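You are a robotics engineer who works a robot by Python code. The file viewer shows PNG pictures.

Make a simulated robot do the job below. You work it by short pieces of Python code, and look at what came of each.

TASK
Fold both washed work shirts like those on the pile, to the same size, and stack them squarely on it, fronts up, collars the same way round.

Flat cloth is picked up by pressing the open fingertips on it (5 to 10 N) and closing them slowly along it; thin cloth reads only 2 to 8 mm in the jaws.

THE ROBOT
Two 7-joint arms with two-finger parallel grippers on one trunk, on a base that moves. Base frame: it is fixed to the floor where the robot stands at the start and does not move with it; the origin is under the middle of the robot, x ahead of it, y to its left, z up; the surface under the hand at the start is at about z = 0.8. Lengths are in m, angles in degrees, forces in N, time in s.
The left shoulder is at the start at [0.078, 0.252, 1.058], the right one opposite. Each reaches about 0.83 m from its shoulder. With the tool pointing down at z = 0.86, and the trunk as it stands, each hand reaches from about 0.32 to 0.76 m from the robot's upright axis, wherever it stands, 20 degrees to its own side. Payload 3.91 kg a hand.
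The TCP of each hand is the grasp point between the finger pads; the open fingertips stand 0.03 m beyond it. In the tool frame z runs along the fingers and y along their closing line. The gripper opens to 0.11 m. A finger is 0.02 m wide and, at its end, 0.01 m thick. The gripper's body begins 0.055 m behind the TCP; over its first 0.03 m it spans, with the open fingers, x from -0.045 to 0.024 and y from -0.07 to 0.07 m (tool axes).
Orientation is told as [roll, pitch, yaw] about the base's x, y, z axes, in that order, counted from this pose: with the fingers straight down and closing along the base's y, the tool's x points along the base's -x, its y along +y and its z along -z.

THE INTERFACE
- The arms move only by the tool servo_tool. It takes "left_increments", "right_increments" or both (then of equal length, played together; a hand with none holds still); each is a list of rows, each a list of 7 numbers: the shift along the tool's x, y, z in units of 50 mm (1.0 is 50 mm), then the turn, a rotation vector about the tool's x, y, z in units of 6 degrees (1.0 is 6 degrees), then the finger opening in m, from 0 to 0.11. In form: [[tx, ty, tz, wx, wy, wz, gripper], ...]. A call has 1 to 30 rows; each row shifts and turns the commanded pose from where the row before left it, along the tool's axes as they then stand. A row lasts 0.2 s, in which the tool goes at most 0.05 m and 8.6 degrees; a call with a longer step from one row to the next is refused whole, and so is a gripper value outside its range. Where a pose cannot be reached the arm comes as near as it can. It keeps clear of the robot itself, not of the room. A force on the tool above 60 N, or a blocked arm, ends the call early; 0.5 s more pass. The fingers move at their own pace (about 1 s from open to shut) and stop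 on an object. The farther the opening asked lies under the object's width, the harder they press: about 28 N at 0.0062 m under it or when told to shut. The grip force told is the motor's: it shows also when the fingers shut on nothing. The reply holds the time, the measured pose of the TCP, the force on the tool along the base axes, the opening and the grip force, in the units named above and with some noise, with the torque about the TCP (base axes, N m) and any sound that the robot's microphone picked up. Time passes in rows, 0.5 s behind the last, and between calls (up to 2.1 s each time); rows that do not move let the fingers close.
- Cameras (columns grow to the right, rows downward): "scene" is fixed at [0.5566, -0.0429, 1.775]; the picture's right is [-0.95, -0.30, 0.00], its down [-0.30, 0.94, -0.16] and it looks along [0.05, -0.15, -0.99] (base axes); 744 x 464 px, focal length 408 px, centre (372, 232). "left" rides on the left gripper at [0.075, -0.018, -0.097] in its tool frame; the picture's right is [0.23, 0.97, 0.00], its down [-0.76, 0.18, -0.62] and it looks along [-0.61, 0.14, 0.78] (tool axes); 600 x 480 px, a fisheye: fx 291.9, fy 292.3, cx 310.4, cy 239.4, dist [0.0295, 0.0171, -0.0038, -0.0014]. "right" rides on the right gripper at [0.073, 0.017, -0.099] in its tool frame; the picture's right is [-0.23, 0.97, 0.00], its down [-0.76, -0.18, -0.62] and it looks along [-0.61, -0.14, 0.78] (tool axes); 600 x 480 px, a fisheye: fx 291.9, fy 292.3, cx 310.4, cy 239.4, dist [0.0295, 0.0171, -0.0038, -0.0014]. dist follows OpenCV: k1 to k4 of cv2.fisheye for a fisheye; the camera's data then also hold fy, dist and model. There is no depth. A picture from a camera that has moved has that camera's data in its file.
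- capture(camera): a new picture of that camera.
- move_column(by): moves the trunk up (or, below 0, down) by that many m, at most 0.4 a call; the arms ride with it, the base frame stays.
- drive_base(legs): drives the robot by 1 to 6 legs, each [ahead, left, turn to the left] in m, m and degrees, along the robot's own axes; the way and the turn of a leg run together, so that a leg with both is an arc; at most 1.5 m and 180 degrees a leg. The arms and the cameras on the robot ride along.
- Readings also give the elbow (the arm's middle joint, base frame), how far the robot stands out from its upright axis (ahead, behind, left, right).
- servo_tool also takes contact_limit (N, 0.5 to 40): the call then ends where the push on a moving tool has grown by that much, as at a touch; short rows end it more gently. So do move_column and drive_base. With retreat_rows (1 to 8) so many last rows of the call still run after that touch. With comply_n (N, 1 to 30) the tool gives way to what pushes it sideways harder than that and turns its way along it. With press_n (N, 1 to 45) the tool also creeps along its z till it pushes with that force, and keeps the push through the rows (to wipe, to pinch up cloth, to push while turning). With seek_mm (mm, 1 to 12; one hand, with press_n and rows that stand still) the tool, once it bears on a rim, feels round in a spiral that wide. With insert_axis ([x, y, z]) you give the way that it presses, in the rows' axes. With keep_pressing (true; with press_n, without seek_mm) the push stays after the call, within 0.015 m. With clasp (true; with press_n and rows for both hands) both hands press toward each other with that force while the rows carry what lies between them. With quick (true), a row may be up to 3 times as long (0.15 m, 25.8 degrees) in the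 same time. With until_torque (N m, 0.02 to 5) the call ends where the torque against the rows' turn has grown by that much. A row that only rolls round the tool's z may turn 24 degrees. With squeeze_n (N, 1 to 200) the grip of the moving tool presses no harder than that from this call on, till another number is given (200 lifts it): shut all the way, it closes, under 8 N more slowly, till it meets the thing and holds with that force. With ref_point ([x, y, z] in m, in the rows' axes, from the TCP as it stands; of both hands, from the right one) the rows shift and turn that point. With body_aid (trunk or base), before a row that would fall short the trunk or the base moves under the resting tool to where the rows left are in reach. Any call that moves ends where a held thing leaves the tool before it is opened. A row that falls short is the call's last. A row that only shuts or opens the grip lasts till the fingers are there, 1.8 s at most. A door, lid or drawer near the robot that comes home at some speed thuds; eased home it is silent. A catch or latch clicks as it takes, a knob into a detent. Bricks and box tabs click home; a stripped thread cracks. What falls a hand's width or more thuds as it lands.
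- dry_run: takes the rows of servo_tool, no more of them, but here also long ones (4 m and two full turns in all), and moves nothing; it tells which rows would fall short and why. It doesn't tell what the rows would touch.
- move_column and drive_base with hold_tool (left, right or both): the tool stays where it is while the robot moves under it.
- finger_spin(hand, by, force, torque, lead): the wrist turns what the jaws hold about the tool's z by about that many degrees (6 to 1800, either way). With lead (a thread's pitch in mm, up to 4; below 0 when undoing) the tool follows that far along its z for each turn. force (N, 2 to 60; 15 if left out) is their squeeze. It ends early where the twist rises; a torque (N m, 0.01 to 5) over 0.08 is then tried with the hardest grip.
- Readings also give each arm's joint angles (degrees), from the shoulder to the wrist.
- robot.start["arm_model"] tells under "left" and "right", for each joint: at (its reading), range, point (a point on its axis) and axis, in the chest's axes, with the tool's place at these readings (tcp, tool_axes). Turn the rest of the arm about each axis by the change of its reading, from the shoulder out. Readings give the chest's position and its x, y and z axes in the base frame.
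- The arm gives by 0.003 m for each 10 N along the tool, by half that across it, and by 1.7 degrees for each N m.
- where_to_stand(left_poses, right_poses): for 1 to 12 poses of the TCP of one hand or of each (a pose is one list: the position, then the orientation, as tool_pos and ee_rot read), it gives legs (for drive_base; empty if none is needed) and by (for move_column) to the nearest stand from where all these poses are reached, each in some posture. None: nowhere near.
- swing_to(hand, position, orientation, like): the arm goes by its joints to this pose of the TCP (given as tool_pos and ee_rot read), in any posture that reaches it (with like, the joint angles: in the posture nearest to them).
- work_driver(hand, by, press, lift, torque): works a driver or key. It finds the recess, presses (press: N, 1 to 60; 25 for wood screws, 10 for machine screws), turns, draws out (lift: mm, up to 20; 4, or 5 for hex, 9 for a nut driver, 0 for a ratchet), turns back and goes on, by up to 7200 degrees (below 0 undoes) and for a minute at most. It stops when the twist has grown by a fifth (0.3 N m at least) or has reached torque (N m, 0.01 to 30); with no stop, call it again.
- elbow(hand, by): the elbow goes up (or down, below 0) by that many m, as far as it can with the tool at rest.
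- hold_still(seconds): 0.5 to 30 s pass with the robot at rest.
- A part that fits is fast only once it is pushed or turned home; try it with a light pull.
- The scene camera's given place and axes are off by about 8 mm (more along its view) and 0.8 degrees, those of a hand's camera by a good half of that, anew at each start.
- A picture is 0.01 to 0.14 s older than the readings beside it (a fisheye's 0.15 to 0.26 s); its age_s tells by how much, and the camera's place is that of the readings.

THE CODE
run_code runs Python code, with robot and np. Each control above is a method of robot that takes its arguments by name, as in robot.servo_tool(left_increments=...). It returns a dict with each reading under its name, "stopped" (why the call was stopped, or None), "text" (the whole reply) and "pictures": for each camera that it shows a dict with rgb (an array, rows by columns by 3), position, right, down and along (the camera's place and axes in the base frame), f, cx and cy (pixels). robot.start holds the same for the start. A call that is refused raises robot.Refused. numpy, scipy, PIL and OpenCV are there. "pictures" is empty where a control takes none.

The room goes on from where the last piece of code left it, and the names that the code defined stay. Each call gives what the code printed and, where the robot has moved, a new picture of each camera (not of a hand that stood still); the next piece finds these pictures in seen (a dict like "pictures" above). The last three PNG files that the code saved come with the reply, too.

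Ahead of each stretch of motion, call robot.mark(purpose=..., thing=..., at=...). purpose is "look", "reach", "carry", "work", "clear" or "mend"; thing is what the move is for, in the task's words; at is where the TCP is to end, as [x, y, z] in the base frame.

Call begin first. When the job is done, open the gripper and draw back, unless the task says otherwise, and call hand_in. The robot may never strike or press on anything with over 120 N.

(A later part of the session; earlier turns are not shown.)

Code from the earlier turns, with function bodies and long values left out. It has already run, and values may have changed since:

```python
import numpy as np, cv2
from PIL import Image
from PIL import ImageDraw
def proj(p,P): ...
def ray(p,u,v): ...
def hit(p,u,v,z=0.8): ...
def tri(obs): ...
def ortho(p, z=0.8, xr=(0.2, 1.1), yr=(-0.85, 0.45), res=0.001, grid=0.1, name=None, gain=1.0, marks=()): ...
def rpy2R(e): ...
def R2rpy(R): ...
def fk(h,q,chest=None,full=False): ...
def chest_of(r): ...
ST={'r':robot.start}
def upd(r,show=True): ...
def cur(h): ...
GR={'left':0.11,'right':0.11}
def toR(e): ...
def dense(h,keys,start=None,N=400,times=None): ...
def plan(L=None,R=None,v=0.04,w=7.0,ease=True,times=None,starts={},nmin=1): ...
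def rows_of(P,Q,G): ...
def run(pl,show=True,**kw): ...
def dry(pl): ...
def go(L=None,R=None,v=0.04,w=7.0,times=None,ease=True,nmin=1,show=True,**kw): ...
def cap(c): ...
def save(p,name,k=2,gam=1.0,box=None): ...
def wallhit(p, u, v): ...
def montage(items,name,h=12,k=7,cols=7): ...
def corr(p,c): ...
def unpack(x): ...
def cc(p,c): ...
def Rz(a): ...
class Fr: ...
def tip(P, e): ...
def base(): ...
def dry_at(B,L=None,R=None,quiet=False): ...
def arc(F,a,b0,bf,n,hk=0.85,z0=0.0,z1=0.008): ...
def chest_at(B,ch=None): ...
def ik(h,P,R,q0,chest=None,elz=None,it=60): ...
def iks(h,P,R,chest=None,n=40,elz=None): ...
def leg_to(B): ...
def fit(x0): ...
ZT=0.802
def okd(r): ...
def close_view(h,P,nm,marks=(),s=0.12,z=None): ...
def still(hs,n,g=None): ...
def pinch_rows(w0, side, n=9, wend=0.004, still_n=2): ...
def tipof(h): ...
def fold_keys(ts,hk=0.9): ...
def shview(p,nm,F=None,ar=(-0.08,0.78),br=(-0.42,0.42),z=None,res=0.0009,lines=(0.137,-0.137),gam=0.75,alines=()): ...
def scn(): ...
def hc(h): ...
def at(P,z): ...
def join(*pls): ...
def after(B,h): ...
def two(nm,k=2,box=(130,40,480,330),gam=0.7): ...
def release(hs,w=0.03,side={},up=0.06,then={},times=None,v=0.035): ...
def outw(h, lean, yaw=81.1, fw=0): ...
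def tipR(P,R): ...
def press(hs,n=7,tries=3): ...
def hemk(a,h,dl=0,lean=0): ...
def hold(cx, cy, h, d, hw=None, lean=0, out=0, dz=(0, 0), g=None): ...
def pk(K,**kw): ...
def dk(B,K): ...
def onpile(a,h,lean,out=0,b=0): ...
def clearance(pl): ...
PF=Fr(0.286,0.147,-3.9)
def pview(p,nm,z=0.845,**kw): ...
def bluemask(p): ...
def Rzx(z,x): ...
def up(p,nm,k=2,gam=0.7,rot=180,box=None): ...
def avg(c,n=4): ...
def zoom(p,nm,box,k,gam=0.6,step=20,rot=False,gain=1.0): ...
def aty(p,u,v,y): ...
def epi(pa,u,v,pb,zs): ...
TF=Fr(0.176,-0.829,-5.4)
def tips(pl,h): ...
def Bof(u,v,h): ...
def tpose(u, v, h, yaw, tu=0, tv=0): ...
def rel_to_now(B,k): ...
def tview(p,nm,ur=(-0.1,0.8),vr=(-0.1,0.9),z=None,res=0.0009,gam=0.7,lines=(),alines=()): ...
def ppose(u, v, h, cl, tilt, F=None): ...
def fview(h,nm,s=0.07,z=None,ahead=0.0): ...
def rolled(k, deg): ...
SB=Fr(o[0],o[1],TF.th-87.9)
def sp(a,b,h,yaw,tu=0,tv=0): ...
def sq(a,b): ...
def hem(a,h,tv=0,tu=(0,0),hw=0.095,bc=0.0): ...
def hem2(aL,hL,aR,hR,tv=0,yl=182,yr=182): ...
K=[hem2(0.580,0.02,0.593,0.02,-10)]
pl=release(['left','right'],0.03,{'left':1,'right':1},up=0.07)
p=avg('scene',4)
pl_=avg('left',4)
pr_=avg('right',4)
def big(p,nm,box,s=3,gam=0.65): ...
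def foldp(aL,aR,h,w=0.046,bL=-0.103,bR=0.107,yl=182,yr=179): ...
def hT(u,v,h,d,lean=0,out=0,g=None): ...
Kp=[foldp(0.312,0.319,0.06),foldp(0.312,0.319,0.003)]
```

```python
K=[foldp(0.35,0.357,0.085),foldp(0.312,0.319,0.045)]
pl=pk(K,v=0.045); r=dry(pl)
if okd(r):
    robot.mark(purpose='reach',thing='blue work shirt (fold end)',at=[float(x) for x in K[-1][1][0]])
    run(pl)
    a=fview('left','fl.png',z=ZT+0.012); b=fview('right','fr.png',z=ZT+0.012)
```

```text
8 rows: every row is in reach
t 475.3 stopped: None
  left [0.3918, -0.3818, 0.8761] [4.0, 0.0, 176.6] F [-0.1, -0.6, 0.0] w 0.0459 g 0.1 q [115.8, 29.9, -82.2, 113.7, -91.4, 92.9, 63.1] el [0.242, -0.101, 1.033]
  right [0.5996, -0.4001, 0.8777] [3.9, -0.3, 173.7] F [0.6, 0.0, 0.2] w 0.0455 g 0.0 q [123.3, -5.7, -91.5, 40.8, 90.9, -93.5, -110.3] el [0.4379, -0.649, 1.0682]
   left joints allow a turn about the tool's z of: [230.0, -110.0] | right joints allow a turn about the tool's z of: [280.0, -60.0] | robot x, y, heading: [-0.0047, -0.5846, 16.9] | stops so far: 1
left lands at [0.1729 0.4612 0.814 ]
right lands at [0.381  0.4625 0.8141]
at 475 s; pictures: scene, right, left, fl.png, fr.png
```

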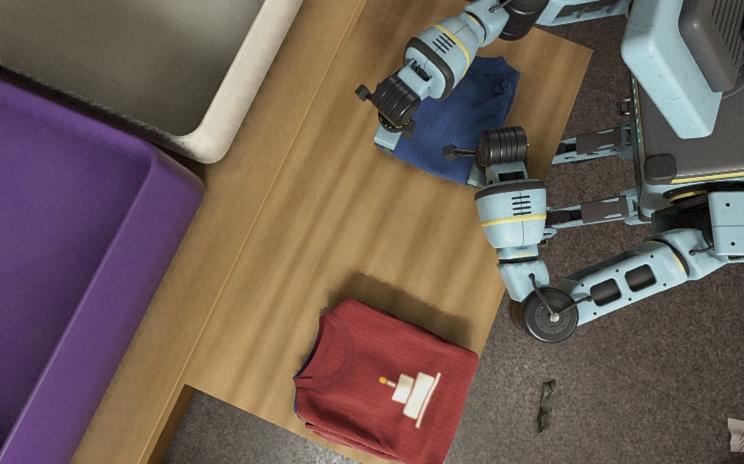

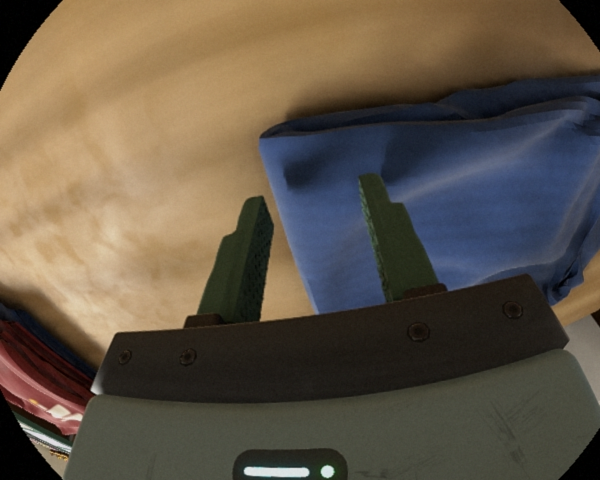

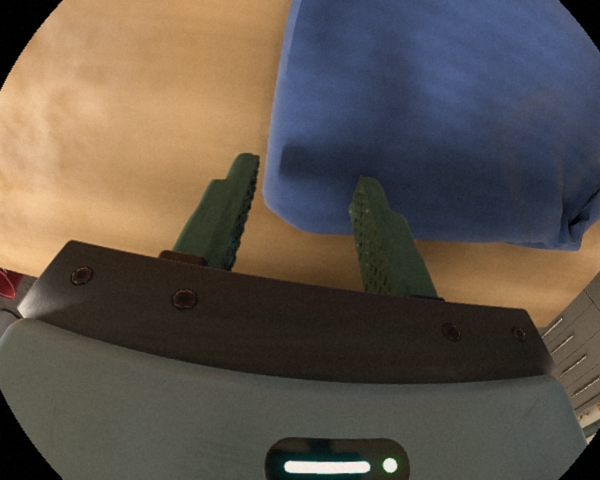

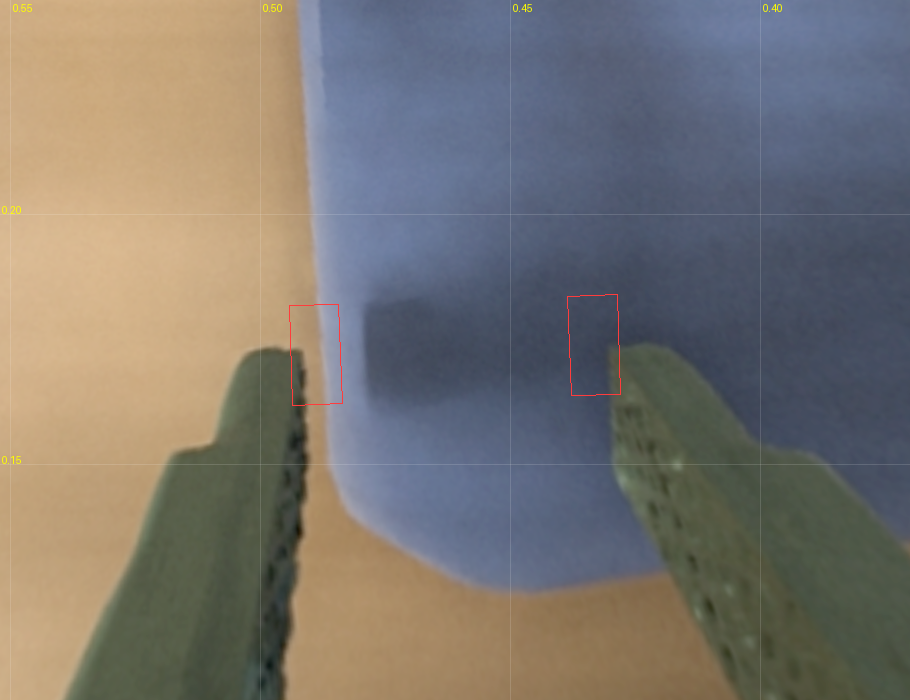

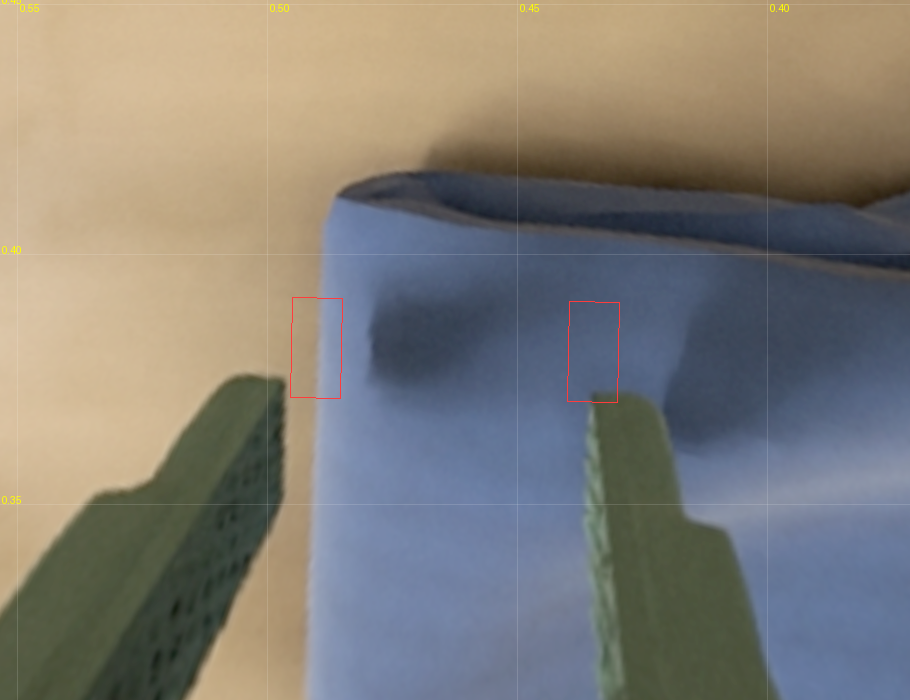

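```python
K=[foldp(0.307,0.313,0.025,bL=-0.107,bR=0.105),foldp(0.307,0.313,0.006,bL=-0.107,bR=0.105)]
robot.mark(purpose='reach',thing='blue work shirt (fold end)',at=[float(x) for x in K[-1][1][0]])
run(pk(K,v=0.018),show=False)
r=press(['left','right'],7)
print([SB.inv(tipof(h)).round(4) for h in('left','right')])
```

```text
t 477.6 stopped: None
  left [0.3879, -0.377, 0.8356] [4.2, 0.1, 176.7] F [0.5, -0.1, 4.2] w 0.0459 g 0.0 q [112.9, 31.2, -85.6, 114.4, -95.7, 89.1, 62.4] el [0.2352, -0.0952, 1.0139]
  right [0.5986, -0.3953, 0.8365] [4.0, -0.2, 173.7] F [0.0, 0.0, 5.8] w 0.0456 g 0.4 q [119.5, -7.5, -92.1, 37.6, 88.4, -90.5, -111.5] el [0.432, -0.6389, 1.0438]
   left joints allow a turn about the tool's z of: [230.0, -110.0] | right joints allow a turn about the tool's z of: [280.0, -60.0] | robot x, y, heading: [-0.0047, -0.5845, 16.9] | stops so far: 1
[array([ 0.3306, -0.1066,  0.8057]), array([0.3366, 0.1045, 0.8065])]
at 478 s; pictures: scene, right, left
```

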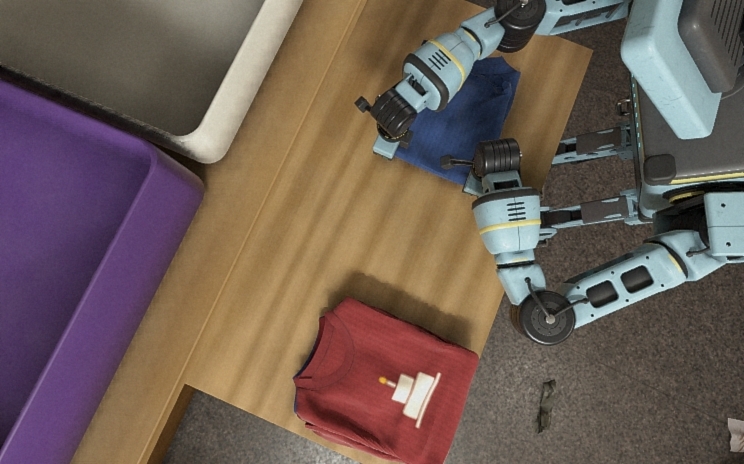

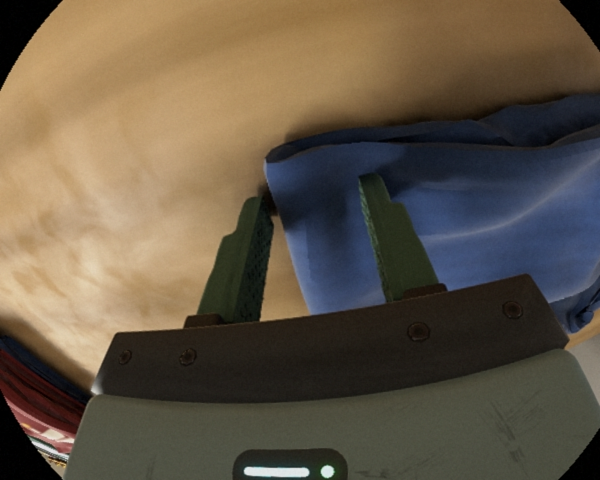

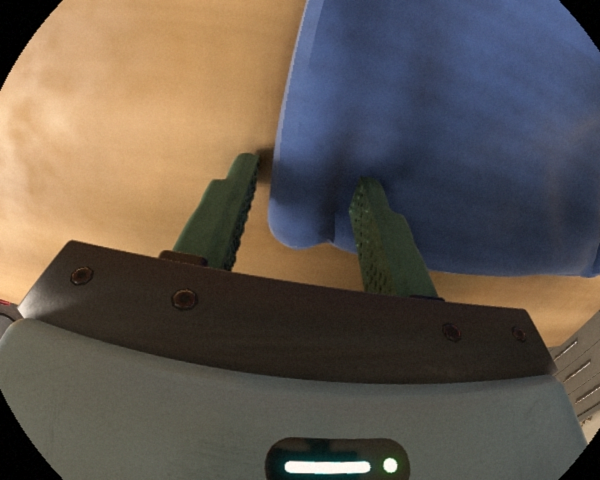

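```python
robot.mark(purpose='reach',thing='blue work shirt (pinch the fold end)',at=[float(x) for x in SB(0.357,0.105,0.836)])
rows=pinch_rows(0.046,+1)
r=upd(robot.servo_tool(left_increments=rows,right_increments=rows,press_n=7)); GR['left']=GR['right']=0.0
print([SB.inv(tipof(h)).round(4) for h in('left','right')])
```

```text
t 480.6 stopped: None
  left [0.3862, -0.3973, 0.8374] [4.2, 0.1, 176.4] F [0.1, 1.5, 5.7] w 0.0078 g 26.0 q [112.8, 28.1, -85.6, 114.2, -96.0, 89.6, 64.9] el [0.2471, -0.109, 1.0129]
  right [0.5959, -0.415, 0.8386] [3.8, 0.1, 173.9] F [0.2, 2.3, 5.8] w 0.0084 g 12.0 q [119.6, -1.2, -91.7, 48.4, 87.9, -90.6, -107.2] el [0.449, -0.673, 1.0442]
   left joints allow a turn about the tool's z of: [230.0, -110.0] | right joints allow a turn about the tool's z of: [280.0, -60.0] | robot x, y, heading: [-0.0047, -0.5845, 16.9] | stops so far: 1
[array([ 0.3509, -0.1072,  0.8075]), array([0.3563, 0.1031, 0.8086])]
at 481 s; pictures: scene, right, left
```

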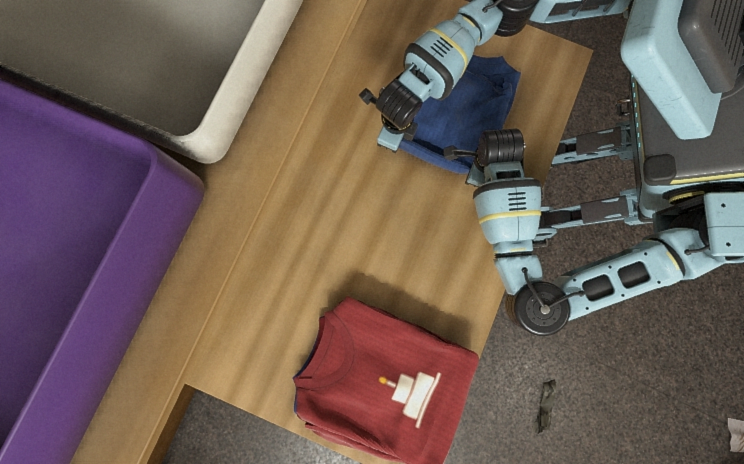

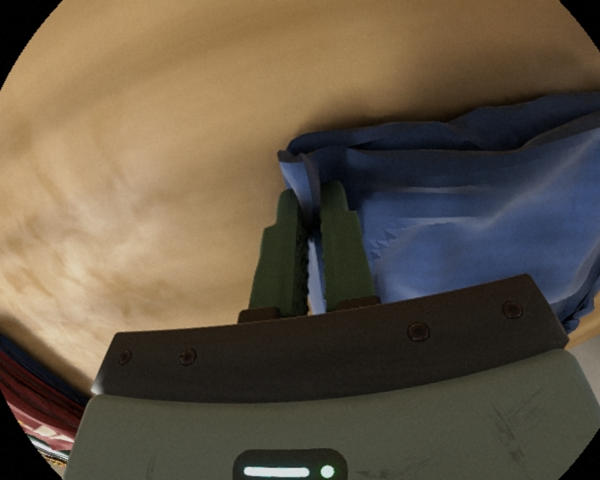

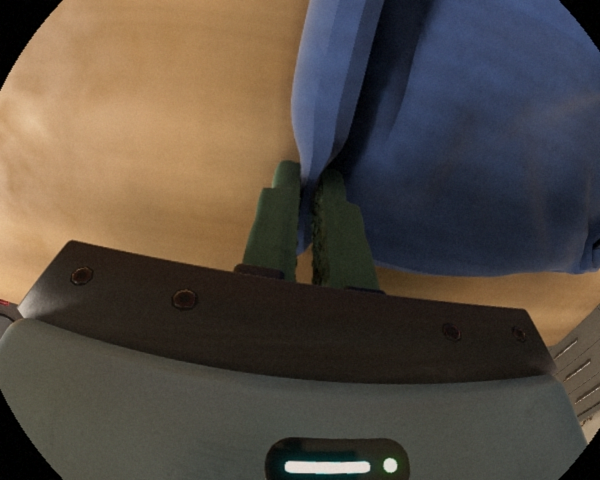

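```python
tl,tr=tipof('left'),tipof('right'); HW=float(np.linalg.norm(tl-tr)/2); c0=TF.inv((tl+tr)/2); d0=np.degrees(np.arctan2(*(tl-tr)[1::-1]))-TF.th; print(HW,c0,d0%360)
path=[hT(0.273,0.42,0.11,179.5),hT(0.278,0.405,0.20,172),hT(0.29,0.41,0.28,148,7),hT(0.30,0.42,0.35,126,19),hT(0.32,0.43,0.425,112,32)]
dk(base(),path)
K=[hT(c0[0],c0[1]-0.005,0.04,179.5),path[0]]
pl=pk(K,v=0.025)
robot.mark(purpose='carry',thing='blue work shirt (folded)',at=[float(x) for x in K[-1][1][0]])
run(pl)
```

```text
0.10517896246721298 [0.27393268 0.44853064 0.80805585] 180.63159575680652
[-0.0047, -0.5845, 16.9] ['every row is in reach']
t 485.5 stopped: None
  left [0.383, -0.427, 0.9394] [-0.1, -0.1, 174.2] F [0.1, -0.5, -0.4] w 0.007 g 23.1 q [123.2, 20.5, -78.9, 112.0, -84.8, 100.4, 69.3] el [0.2769, -0.144, 1.072]
  right [0.5925, -0.4486, 0.9386] [0.1, -0.2, 173.9] F [0.4, -0.3, -0.7] w 0.0076 g 10.6 q [127.3, 8.7, -86.0, 62.4, 92.4, -96.6, -102.8] el [0.466, -0.727, 1.092]
   left joints allow a turn about the tool's z of: [240.0, -100.0] | right joints allow a turn about the tool's z of: [270.0, -60.0] | robot x, y, heading: [-0.0047, -0.5845, 16.9] | stops so far: 1
at 486 s; pictures: scene, right, left
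```

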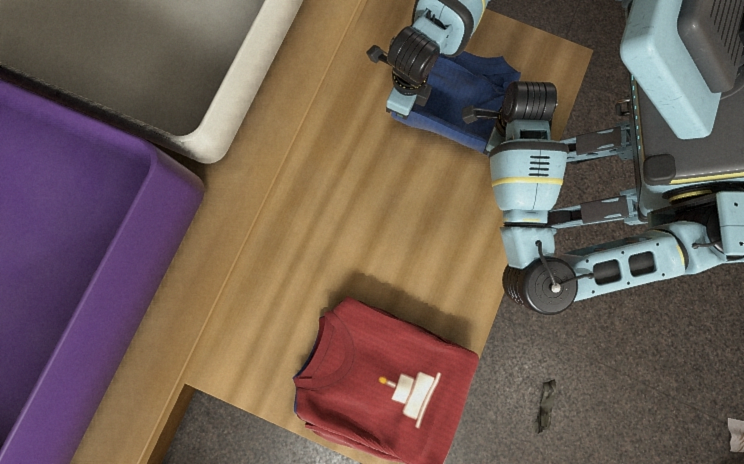

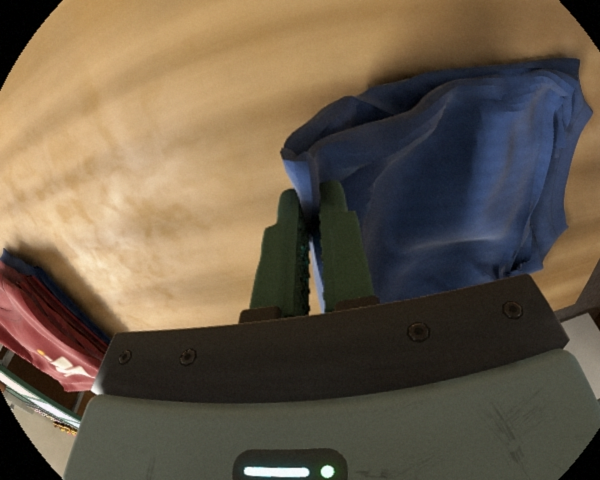

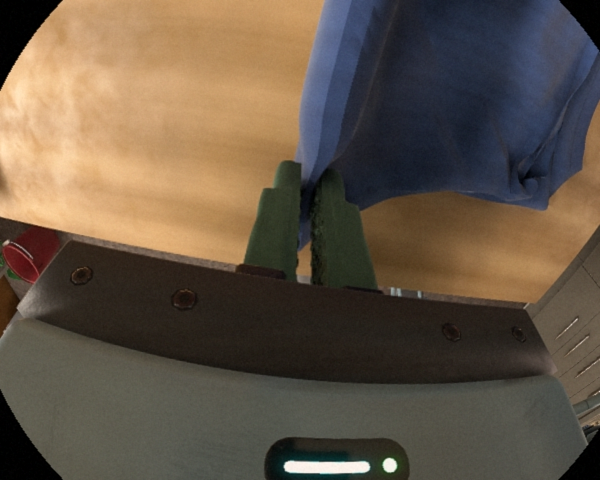

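```python
K=path[1:]
pl=pk(K,v=0.028,w=4.5); print(clearance(pl)); r=dry(pl)
if okd(r):
    robot.mark(purpose='carry',thing='blue work shirt (folded)',at=[float(x) for x in K[-1][1][0]])
    run(pl)
```

```text
0.045
21 rows: every row is in reach
t 490.6 stopped: None
  left [0.4891, -0.3348, 1.2523] [-32.0, 0.1, 106.6] F [-0.2, -0.8, -0.5] w 0.0067 g 22.3 q [157.3, 19.8, -76.2, 78.9, -90.0, 104.8, -30.9] el [0.2189, -0.1648, 1.252]
  right [0.5493, -0.536, 1.2523] [-32.1, 0.2, 106.9] F [-0.3, 0.3, -0.8] w 0.0076 g 9.9 q [157.8, 22.4, -76.9, 80.6, 90.6, -104.8, -31.3] el [0.4159, -0.825, 1.2519]
   left joints allow a turn about the tool's z of: [140.0, -200.0] | right joints allow a turn about the tool's z of: [200.0, -140.0] | robot x, y, heading: [-0.0047, -0.5845, 16.9] | stops so far: 1
at 491 s; pictures: scene, right, left
```

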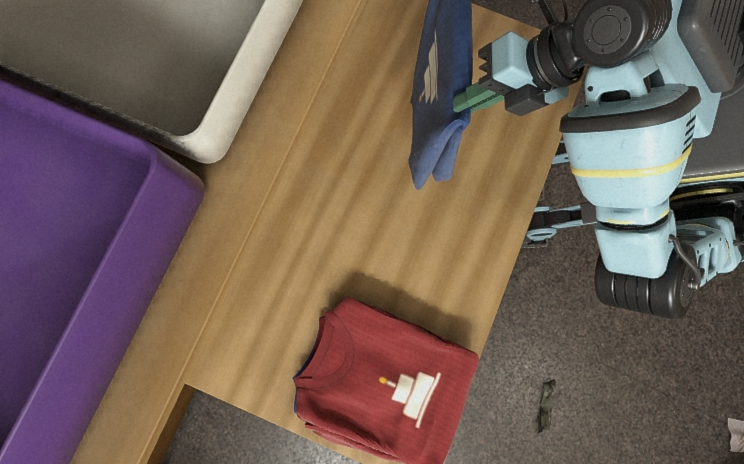

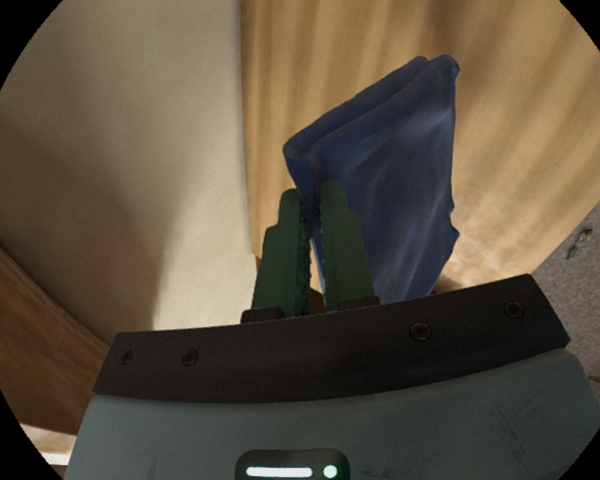

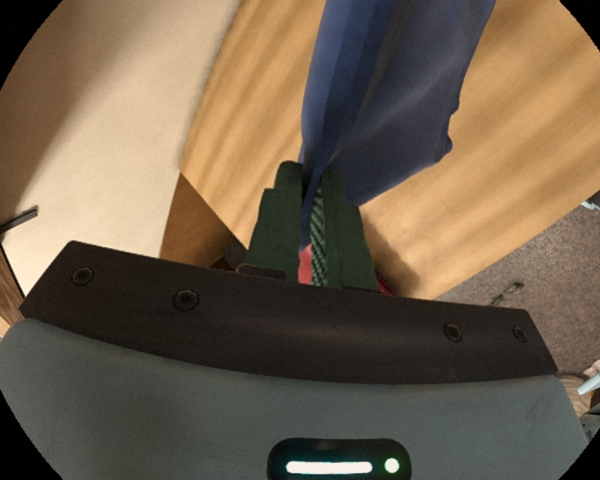

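```python
p_red=avg('scene',6); pview(p_red,'pv.png',z=0.862); pview(p_red,'pv0.png',z=0.815)
Bp=(-0.075,0.172,-3.9); print(leg_to(Bp), PF.inv(after(Bp,'left')),PF.inv(after(Bp,'right')))
print(hit(p_red,(547,405),0.0) if True else '', ST['r']['text'])
```

```text
[0.01587717155435923, 0.7637825014016277, -20.799999999999997] [0.18319848 0.0957562  1.2523    ] [ 0.18230938 -0.11425497  1.2523    ]
Traceback (most recent call last):
  File "code194", line 3, in <module>
    print(hit(p_red,(547,405),0.0) if True else '', ST['r']['text'])
          ~~~^^^^^^^^^^^^^^^^^^^^^
  File "code2", line 27, in hit
    d=ray(p,u,v); o=np.asarray(p['position']); return o+d*(z-o[2])/d[2]
  File "code2", line 23, in ray
    d=np.array([(u-p['cx'])/p['f'],(v-p['cy'])/p['f'],1.0])
                 ~^~~~~~~~
TypeError: unsupported operand type(s) for -: 'tuple' and 'float'
at 492 s; pictures: pv.png, pv0.png
```

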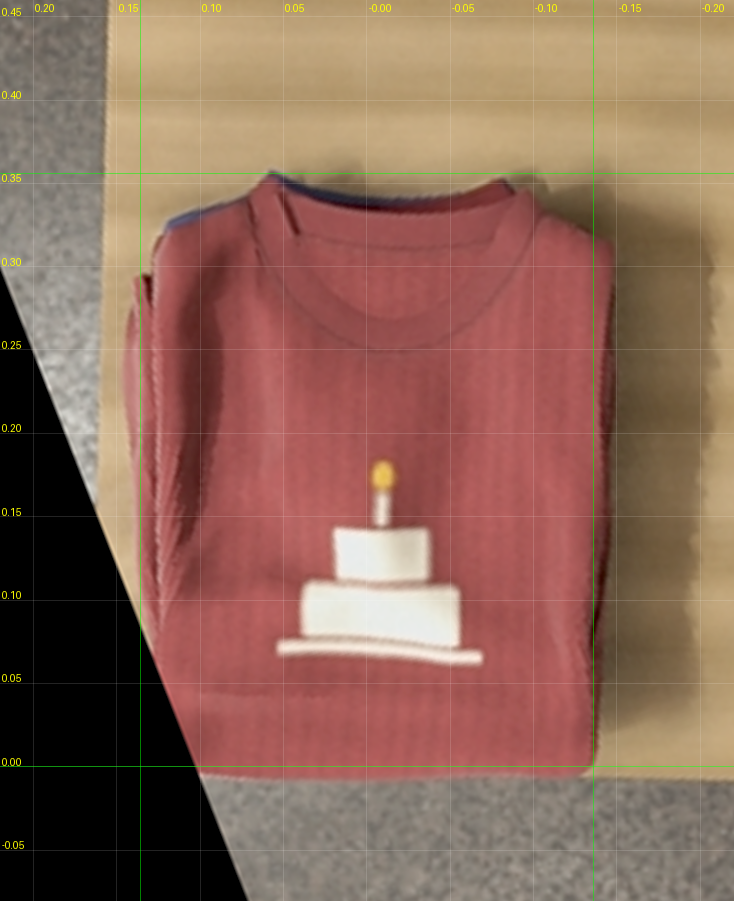

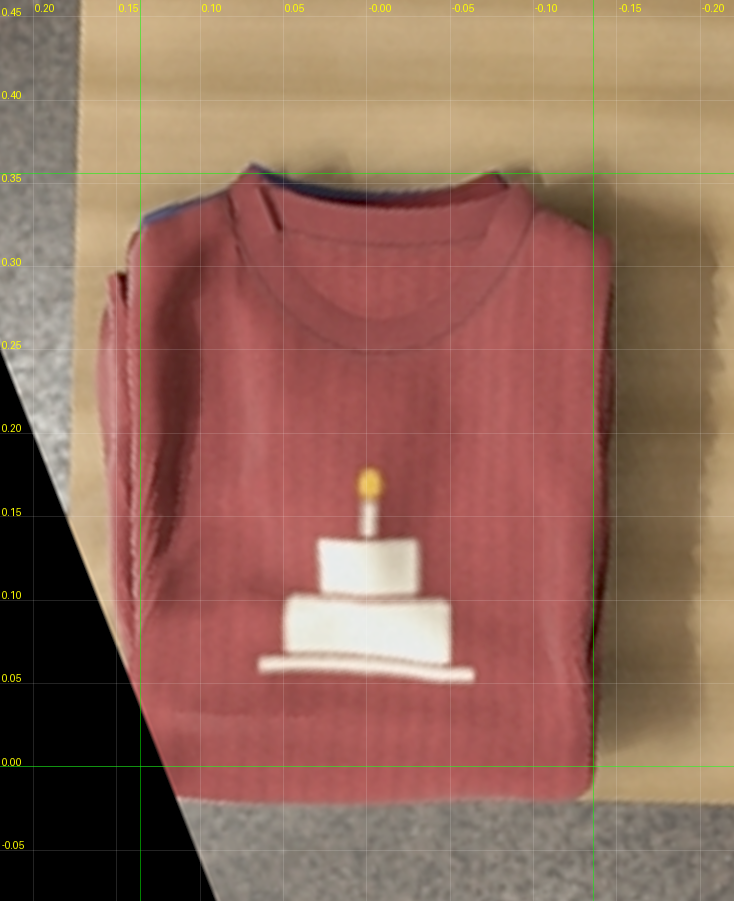

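```python
print(hit(p_red,547,405,0.0))
robot.mark(purpose='carry',thing='blue work shirt (folded) to the pile',at=after(Bp,'right'))
r=upd(robot.drive_base(legs=[leg_to(Bp)]))
print([PF.inv(cur(h)[0]+0.03*cur(h)[1][:,2]).round(3) for h in('left','right')])
```

```text
[-0.30525067  0.1649594   0.        ]
t 499.0 stopped: None
  left [0.4825, 0.2167, 1.2521] [-32.0, 0.1, 84.8] F [-0.6, -0.6, -0.7] w 0.0067 g 22.5 q [157.3, 19.8, -76.2, 79.0, -90.0, 104.8, -30.7] el [0.2949, 0.4749, 1.2521]
  right [0.4635, 0.0075, 1.2521] [-32.1, 0.2, 85.1] F [0.0, 0.2, -0.6] w 0.0076 g 9.9 q [157.7, 22.4, -76.9, 80.7, 90.6, -104.8, -31.3] el [0.2321, -0.211, 1.2519]
   robot x, y, heading: [-0.0716, 0.1704, -5.3] | stops so far: 1
[array([0.207, 0.082, 1.227]), array([ 0.203, -0.127,  1.227])]
at 499 s; pictures: scene, right, left
```

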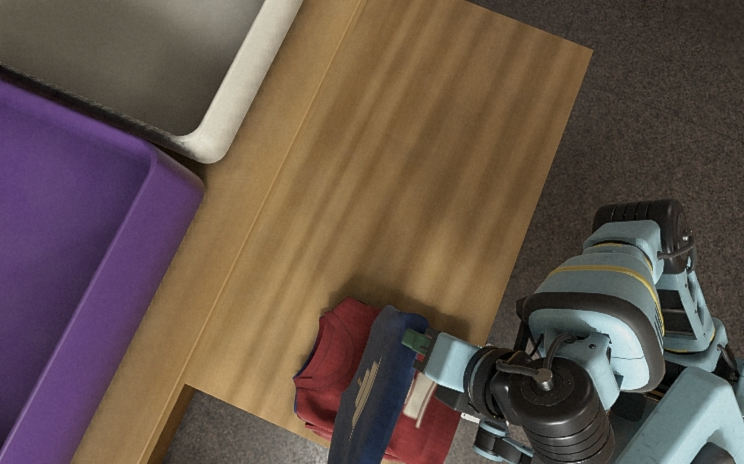

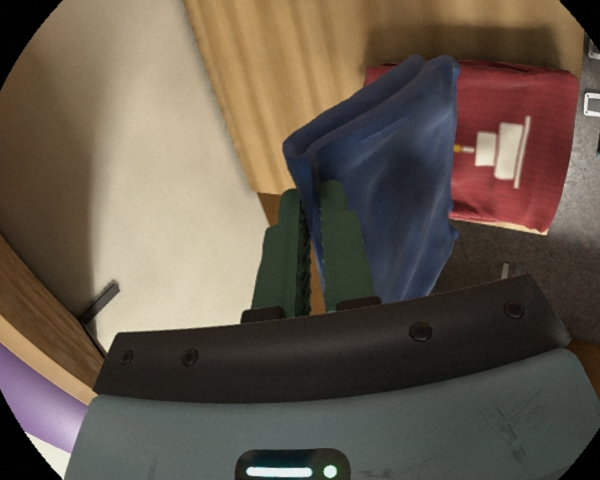

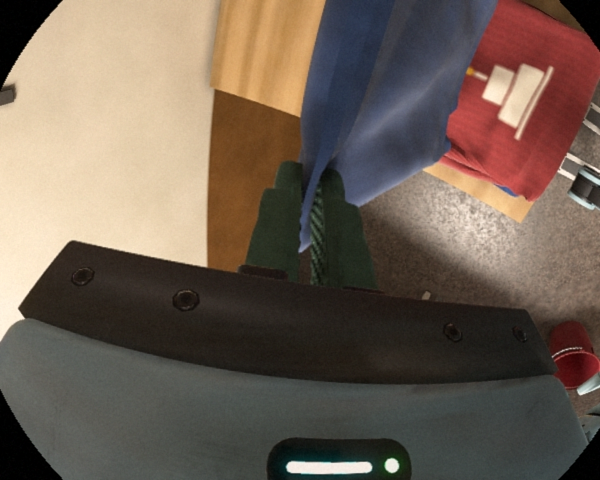

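```python
pl_=avg('left',6); pr_=avg('right',6); ps_=avg('scene',6)
def bigg(p,nm,box,s=4,gam=0.6,step=20):
    im=(255*(p['rgb']/255.)**gam).astype(np.uint8); I=Image.fromarray(im).crop(box); I=I.resize((I.width*s,I.height*s),Image.LANCZOS); D=ImageDraw.Draw(I,'RGBA')
    for x in range((box[0]//step+1)*step,box[2],step): X=(x-box[0]+0.5)*s; D.line([X,0,X,I.height],fill=(255,255,255,40)); D.text((X+2,2),str(x),fill=(255,255,0))
    for y in range((box[1]//step+1)*step,box[3],step): Y=(y-box[1]+0.5)*s; D.line([0,Y,I.width,Y],fill=(255,255,255,40)); D.text((2,Y+2),str(y),fill=(255,255,0))
    I.save(nm)
bigg(pl_,'l.png',(280,0,580,230)); bigg(pr_,'r.png',(270,30,590,310),3); bigg(ps_,'s.png',(280,280,500,464),5)
```

```text
at 501 s; pictures: l.png, r.png, s.png
```

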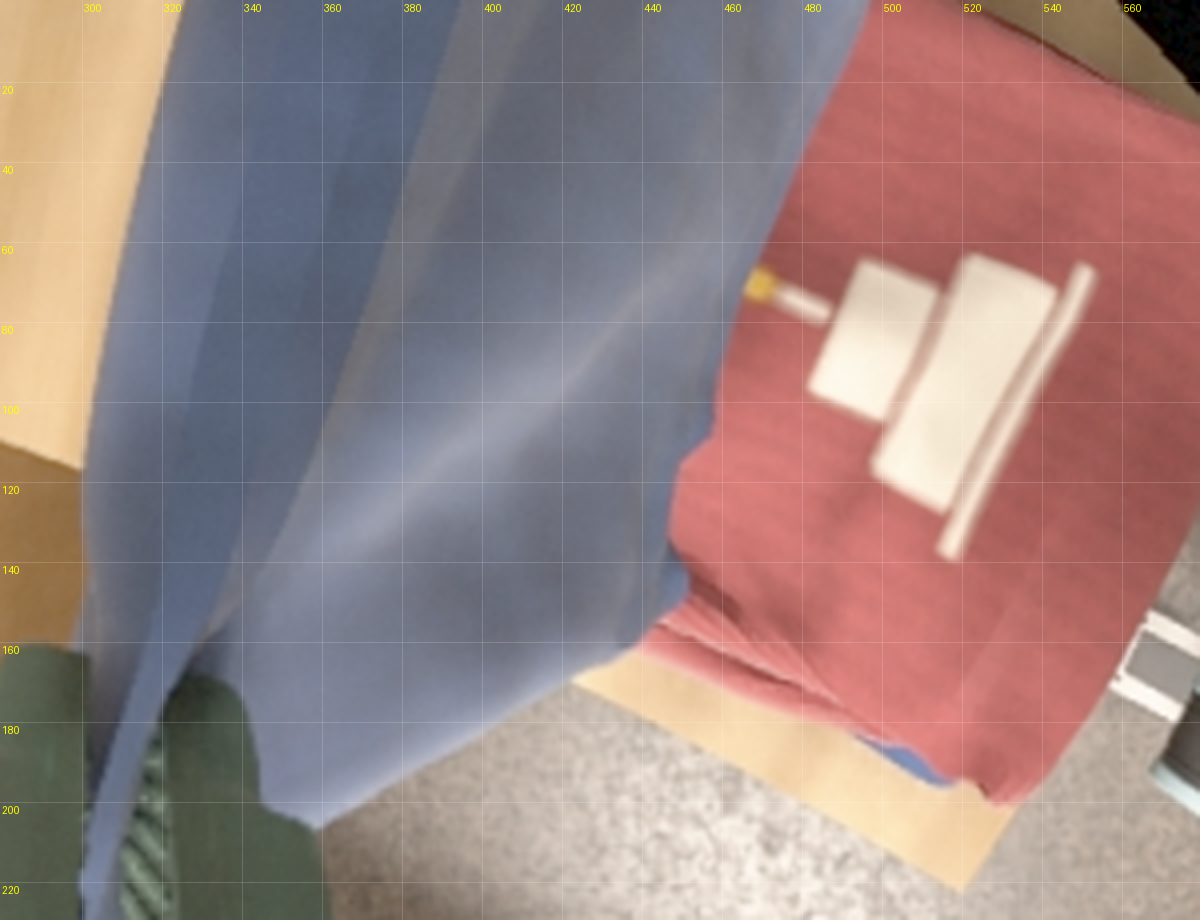

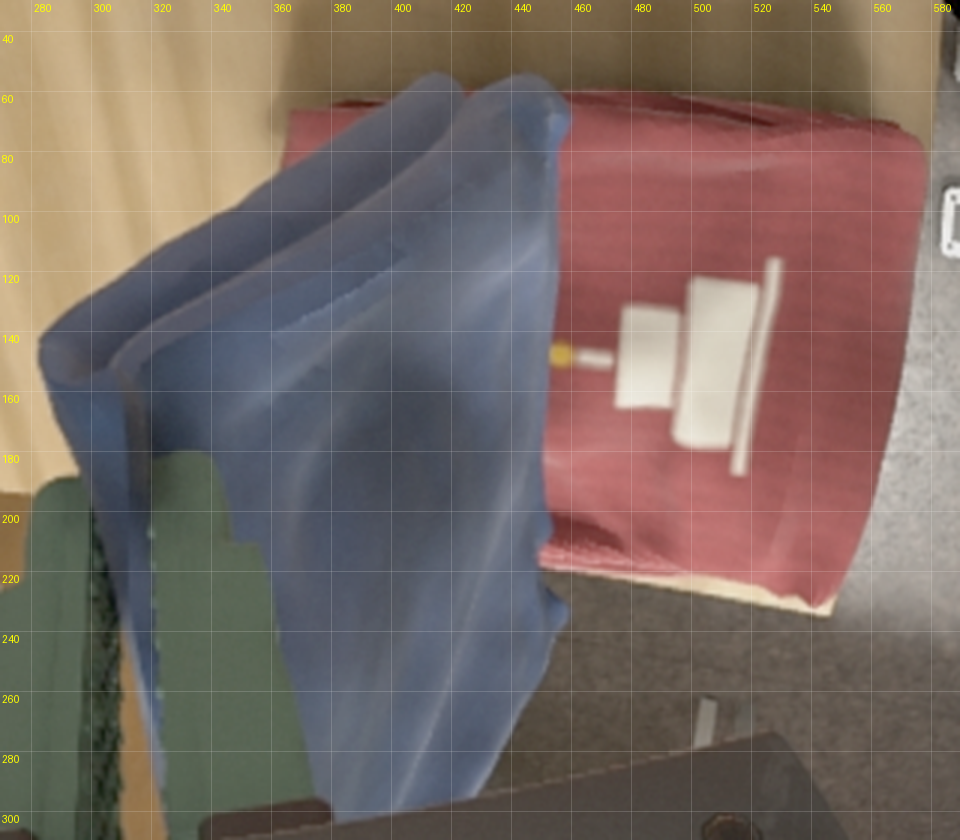

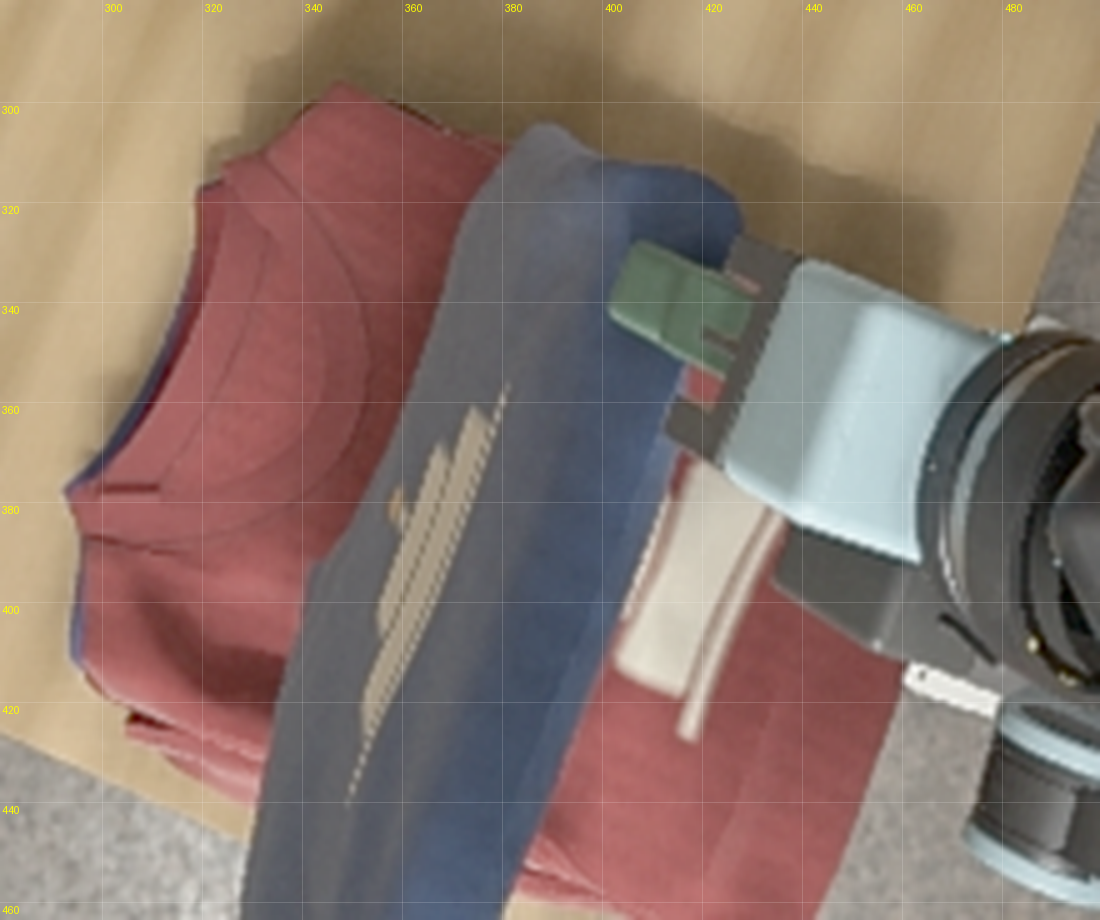

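```python
def T(obs,nm): X,e=tri(obs); print(nm,PF.inv(X).round(4),'h',round(X[2]-ZT,3),e)
T([(pl_,452,144),(pr_,459,234)],'hem L corner')
T([(pl_,457,106),(pr_,453.5,206)],'hem L 2')
T([(pl_,469,70.5),(pr_,456.5,148)],'flame')
T([(pl_,516.5,138),(pr_,515.5,187),(ps_,417,427)],'plate L')
T([(pl_,551,66),(pr_,528,116)],'plate R')
T([(pl_,520,222),(pr_,546.5,234.5)],'table corner')
T([(pl_,530,200),(pr_,542,232)],'red near-left corner')
# where would the collar tips be if they hang straight down?
for b in (0.076,-0.076):
    for da in (0,0.02):
        P=PF(0.205+da,b-0.022,1.227-0.318); print(b,da,proj(pl_,P).round(),proj(pr_,P).round(),proj(ps_,P).round())
```

```text
hem L corner [0.1603 0.0835 0.969 ] h 0.167 [array([0.5, 0.3]), array([-0.5, -0.1])]
hem L 2 [0.1719 0.0385 0.9645] h 0.162 [array([0.5, 0.3]), array([-0.4, -0.1])]
flame [ 0.1801 -0.0124  0.874 ] h 0.072 [array([-0.8, -0.4]), array([0.8, 0.2])]
plate L [0.0767 0.05   0.8676] h 0.066 [array([0.5, 0.2]), array([1.9, 1.5]), array([-1.6, -1.6])]
plate R [ 0.0715 -0.0691  0.8607] h 0.059 [array([-0.4, -0.3]), array([0.4, 0.1])]
table corner [-0.0127  0.1884  0.7888] h -0.013 [array([-0.9, -0.8]), array([0.9, 0.5])]
red near-left corner [0.0176 0.1225 0.8751] h 0.073 [array([-0.9, -0.8]), array([0.9, 0.5])]
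0.076 0 [434. 106.] [439. 193.] [358. 409.]
0.076 0.02 [421. 101.] [427. 192.] [349. 405.]
-0.076 0 [468.   3.] [435. 100.] [385. 338.]
-0.076 0.02 [454.  -1.] [421. 100.] [376. 334.]
at 501 s; pictures: none, as the robot has not moved
```

```python
K=[onpile(0.30,0.418,39),onpile(0.365,0.39,44),onpile(0.372,0.352,44)]
dk(base(),K+[onpile(0.35,0.326,44),onpile(0.30,0.32,44),onpile(0.25,0.308,44),onpile(0.20,0.285,44),onpile(0.16,0.265,42),onpile(0.135,0.255,40),onpile(0.11,0.195,35),onpile(0.075,0.135,28),onpile(0.034,0.095,20)])
pl=pk(K,v=0.025,w=3); print(clearance(pl)); r=dry(pl)
if okd(r):
    robot.mark(purpose='carry',thing='blue work shirt (folded) onto the pile',at=[float(x) for x in K[-1][1][0]])
    run(pl)
    ps_=avg('scene',4); pview(ps_,'pv.png',z=0.85)
```

```text
[-0.0716, 0.1704, -5.3] ['every row is in reach']
0.099
10 rows: every row is in reach
t 503.4 stopped: None
  left [0.6435, 0.2276, 1.1752] [-44.1, -0.3, 86.0] F [-0.6, -0.9, -0.4] w 0.0066 g 22.9 q [145.8, 17.4, -83.7, 65.1, -108.4, 82.3, -41.6] el [0.3309, 0.4579, 1.1939]
  right [0.6289, 0.0186, 1.1759] [-43.9, -0.3, 86.2] F [-0.7, 0.7, -0.5] w 0.0076 g 9.8 q [145.6, 13.1, -83.2, 61.0, 72.0, -81.3, -42.6] el [0.2828, -0.162, 1.1949]
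   left joints allow a turn about the tool's z of: [130.0, -220.0] | right joints allow a turn about the tool's z of: [220.0, -130.0] | robot x, y, heading: [-0.0716, 0.1703, -5.3] | stops so far: 1
at 505 s; pictures: scene, right, left, pv.png
```

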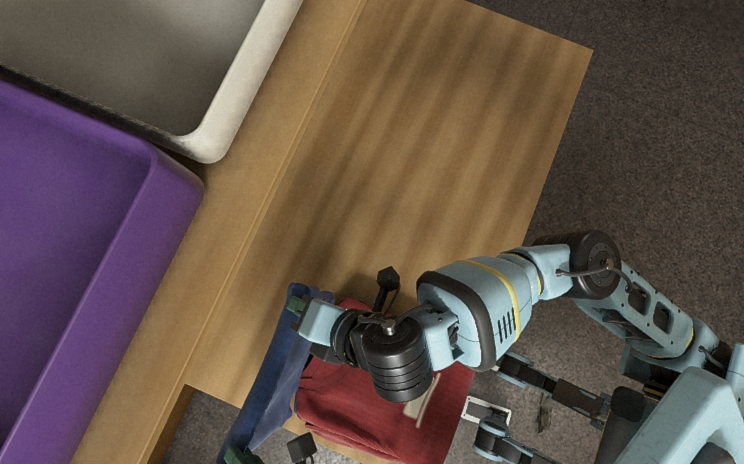

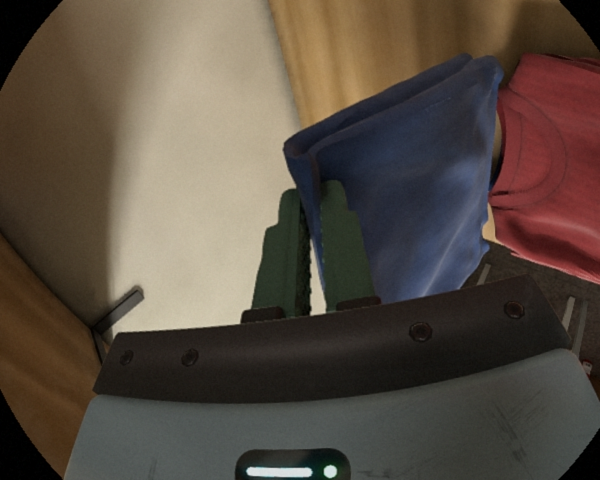

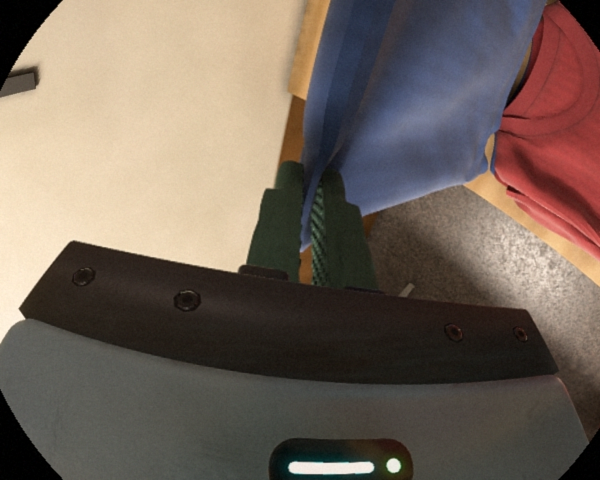

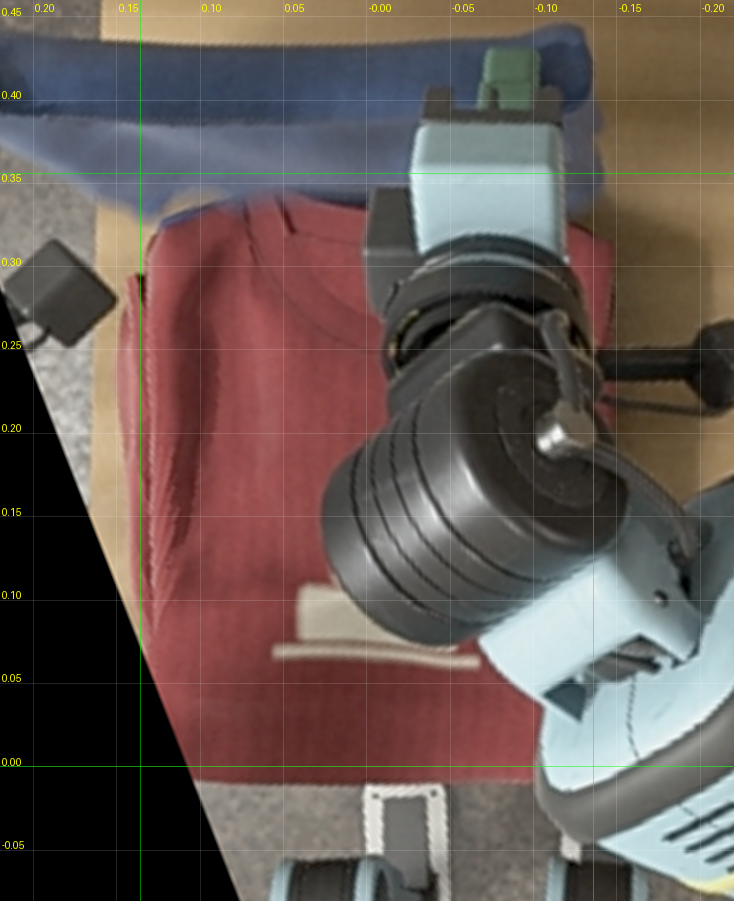

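```python
K=[onpile(0.345,0.334,44),onpile(0.30,0.322,44),onpile(0.25,0.308,44),onpile(0.205,0.285,44)]
pl=pk(K,v=0.016,w=3); r=dry(pl)
if okd(r):
    robot.mark(purpose='carry',thing='blue work shirt (folded) onto the pile',at=[float(x) for x in K[-1][1][0]])
    run(pl)
    ps_=avg('scene',4); pview(ps_,'pv.png',z=0.868)
    pr_=avg('right',4); bigg(pr_,'r.png',(270,20,600,310),3)
```

```text
13 rows: every row is in reach
t 508.5 stopped: None
  left [0.4768, 0.2395, 1.109] [-43.7, 0.3, 86.2] F [-0.2, -0.8, -0.2] w 0.0066 g 22.1 q [145.8, 33.7, -83.2, 113.4, -107.3, 92.9, -10.7] el [0.3091, 0.548, 1.1822]
  right [0.463, 0.029, 1.1079] [-43.9, 0.2, 86.0] F [-0.2, 0.8, -0.1] w 0.0076 g 10.5 q [146.8, 29.9, -84.9, 111.1, 72.7, -91.1, -10.5] el [0.2479, -0.2532, 1.1889]
   left joints allow a turn about the tool's z of: [160.0, -190.0] | right joints allow a turn about the tool's z of: [190.0, -160.0] | robot x, y, heading: [-0.0716, 0.1703, -5.3] | stops so far: 1
at 510 s; pictures: scene, right, left, pv.png, r.png
```

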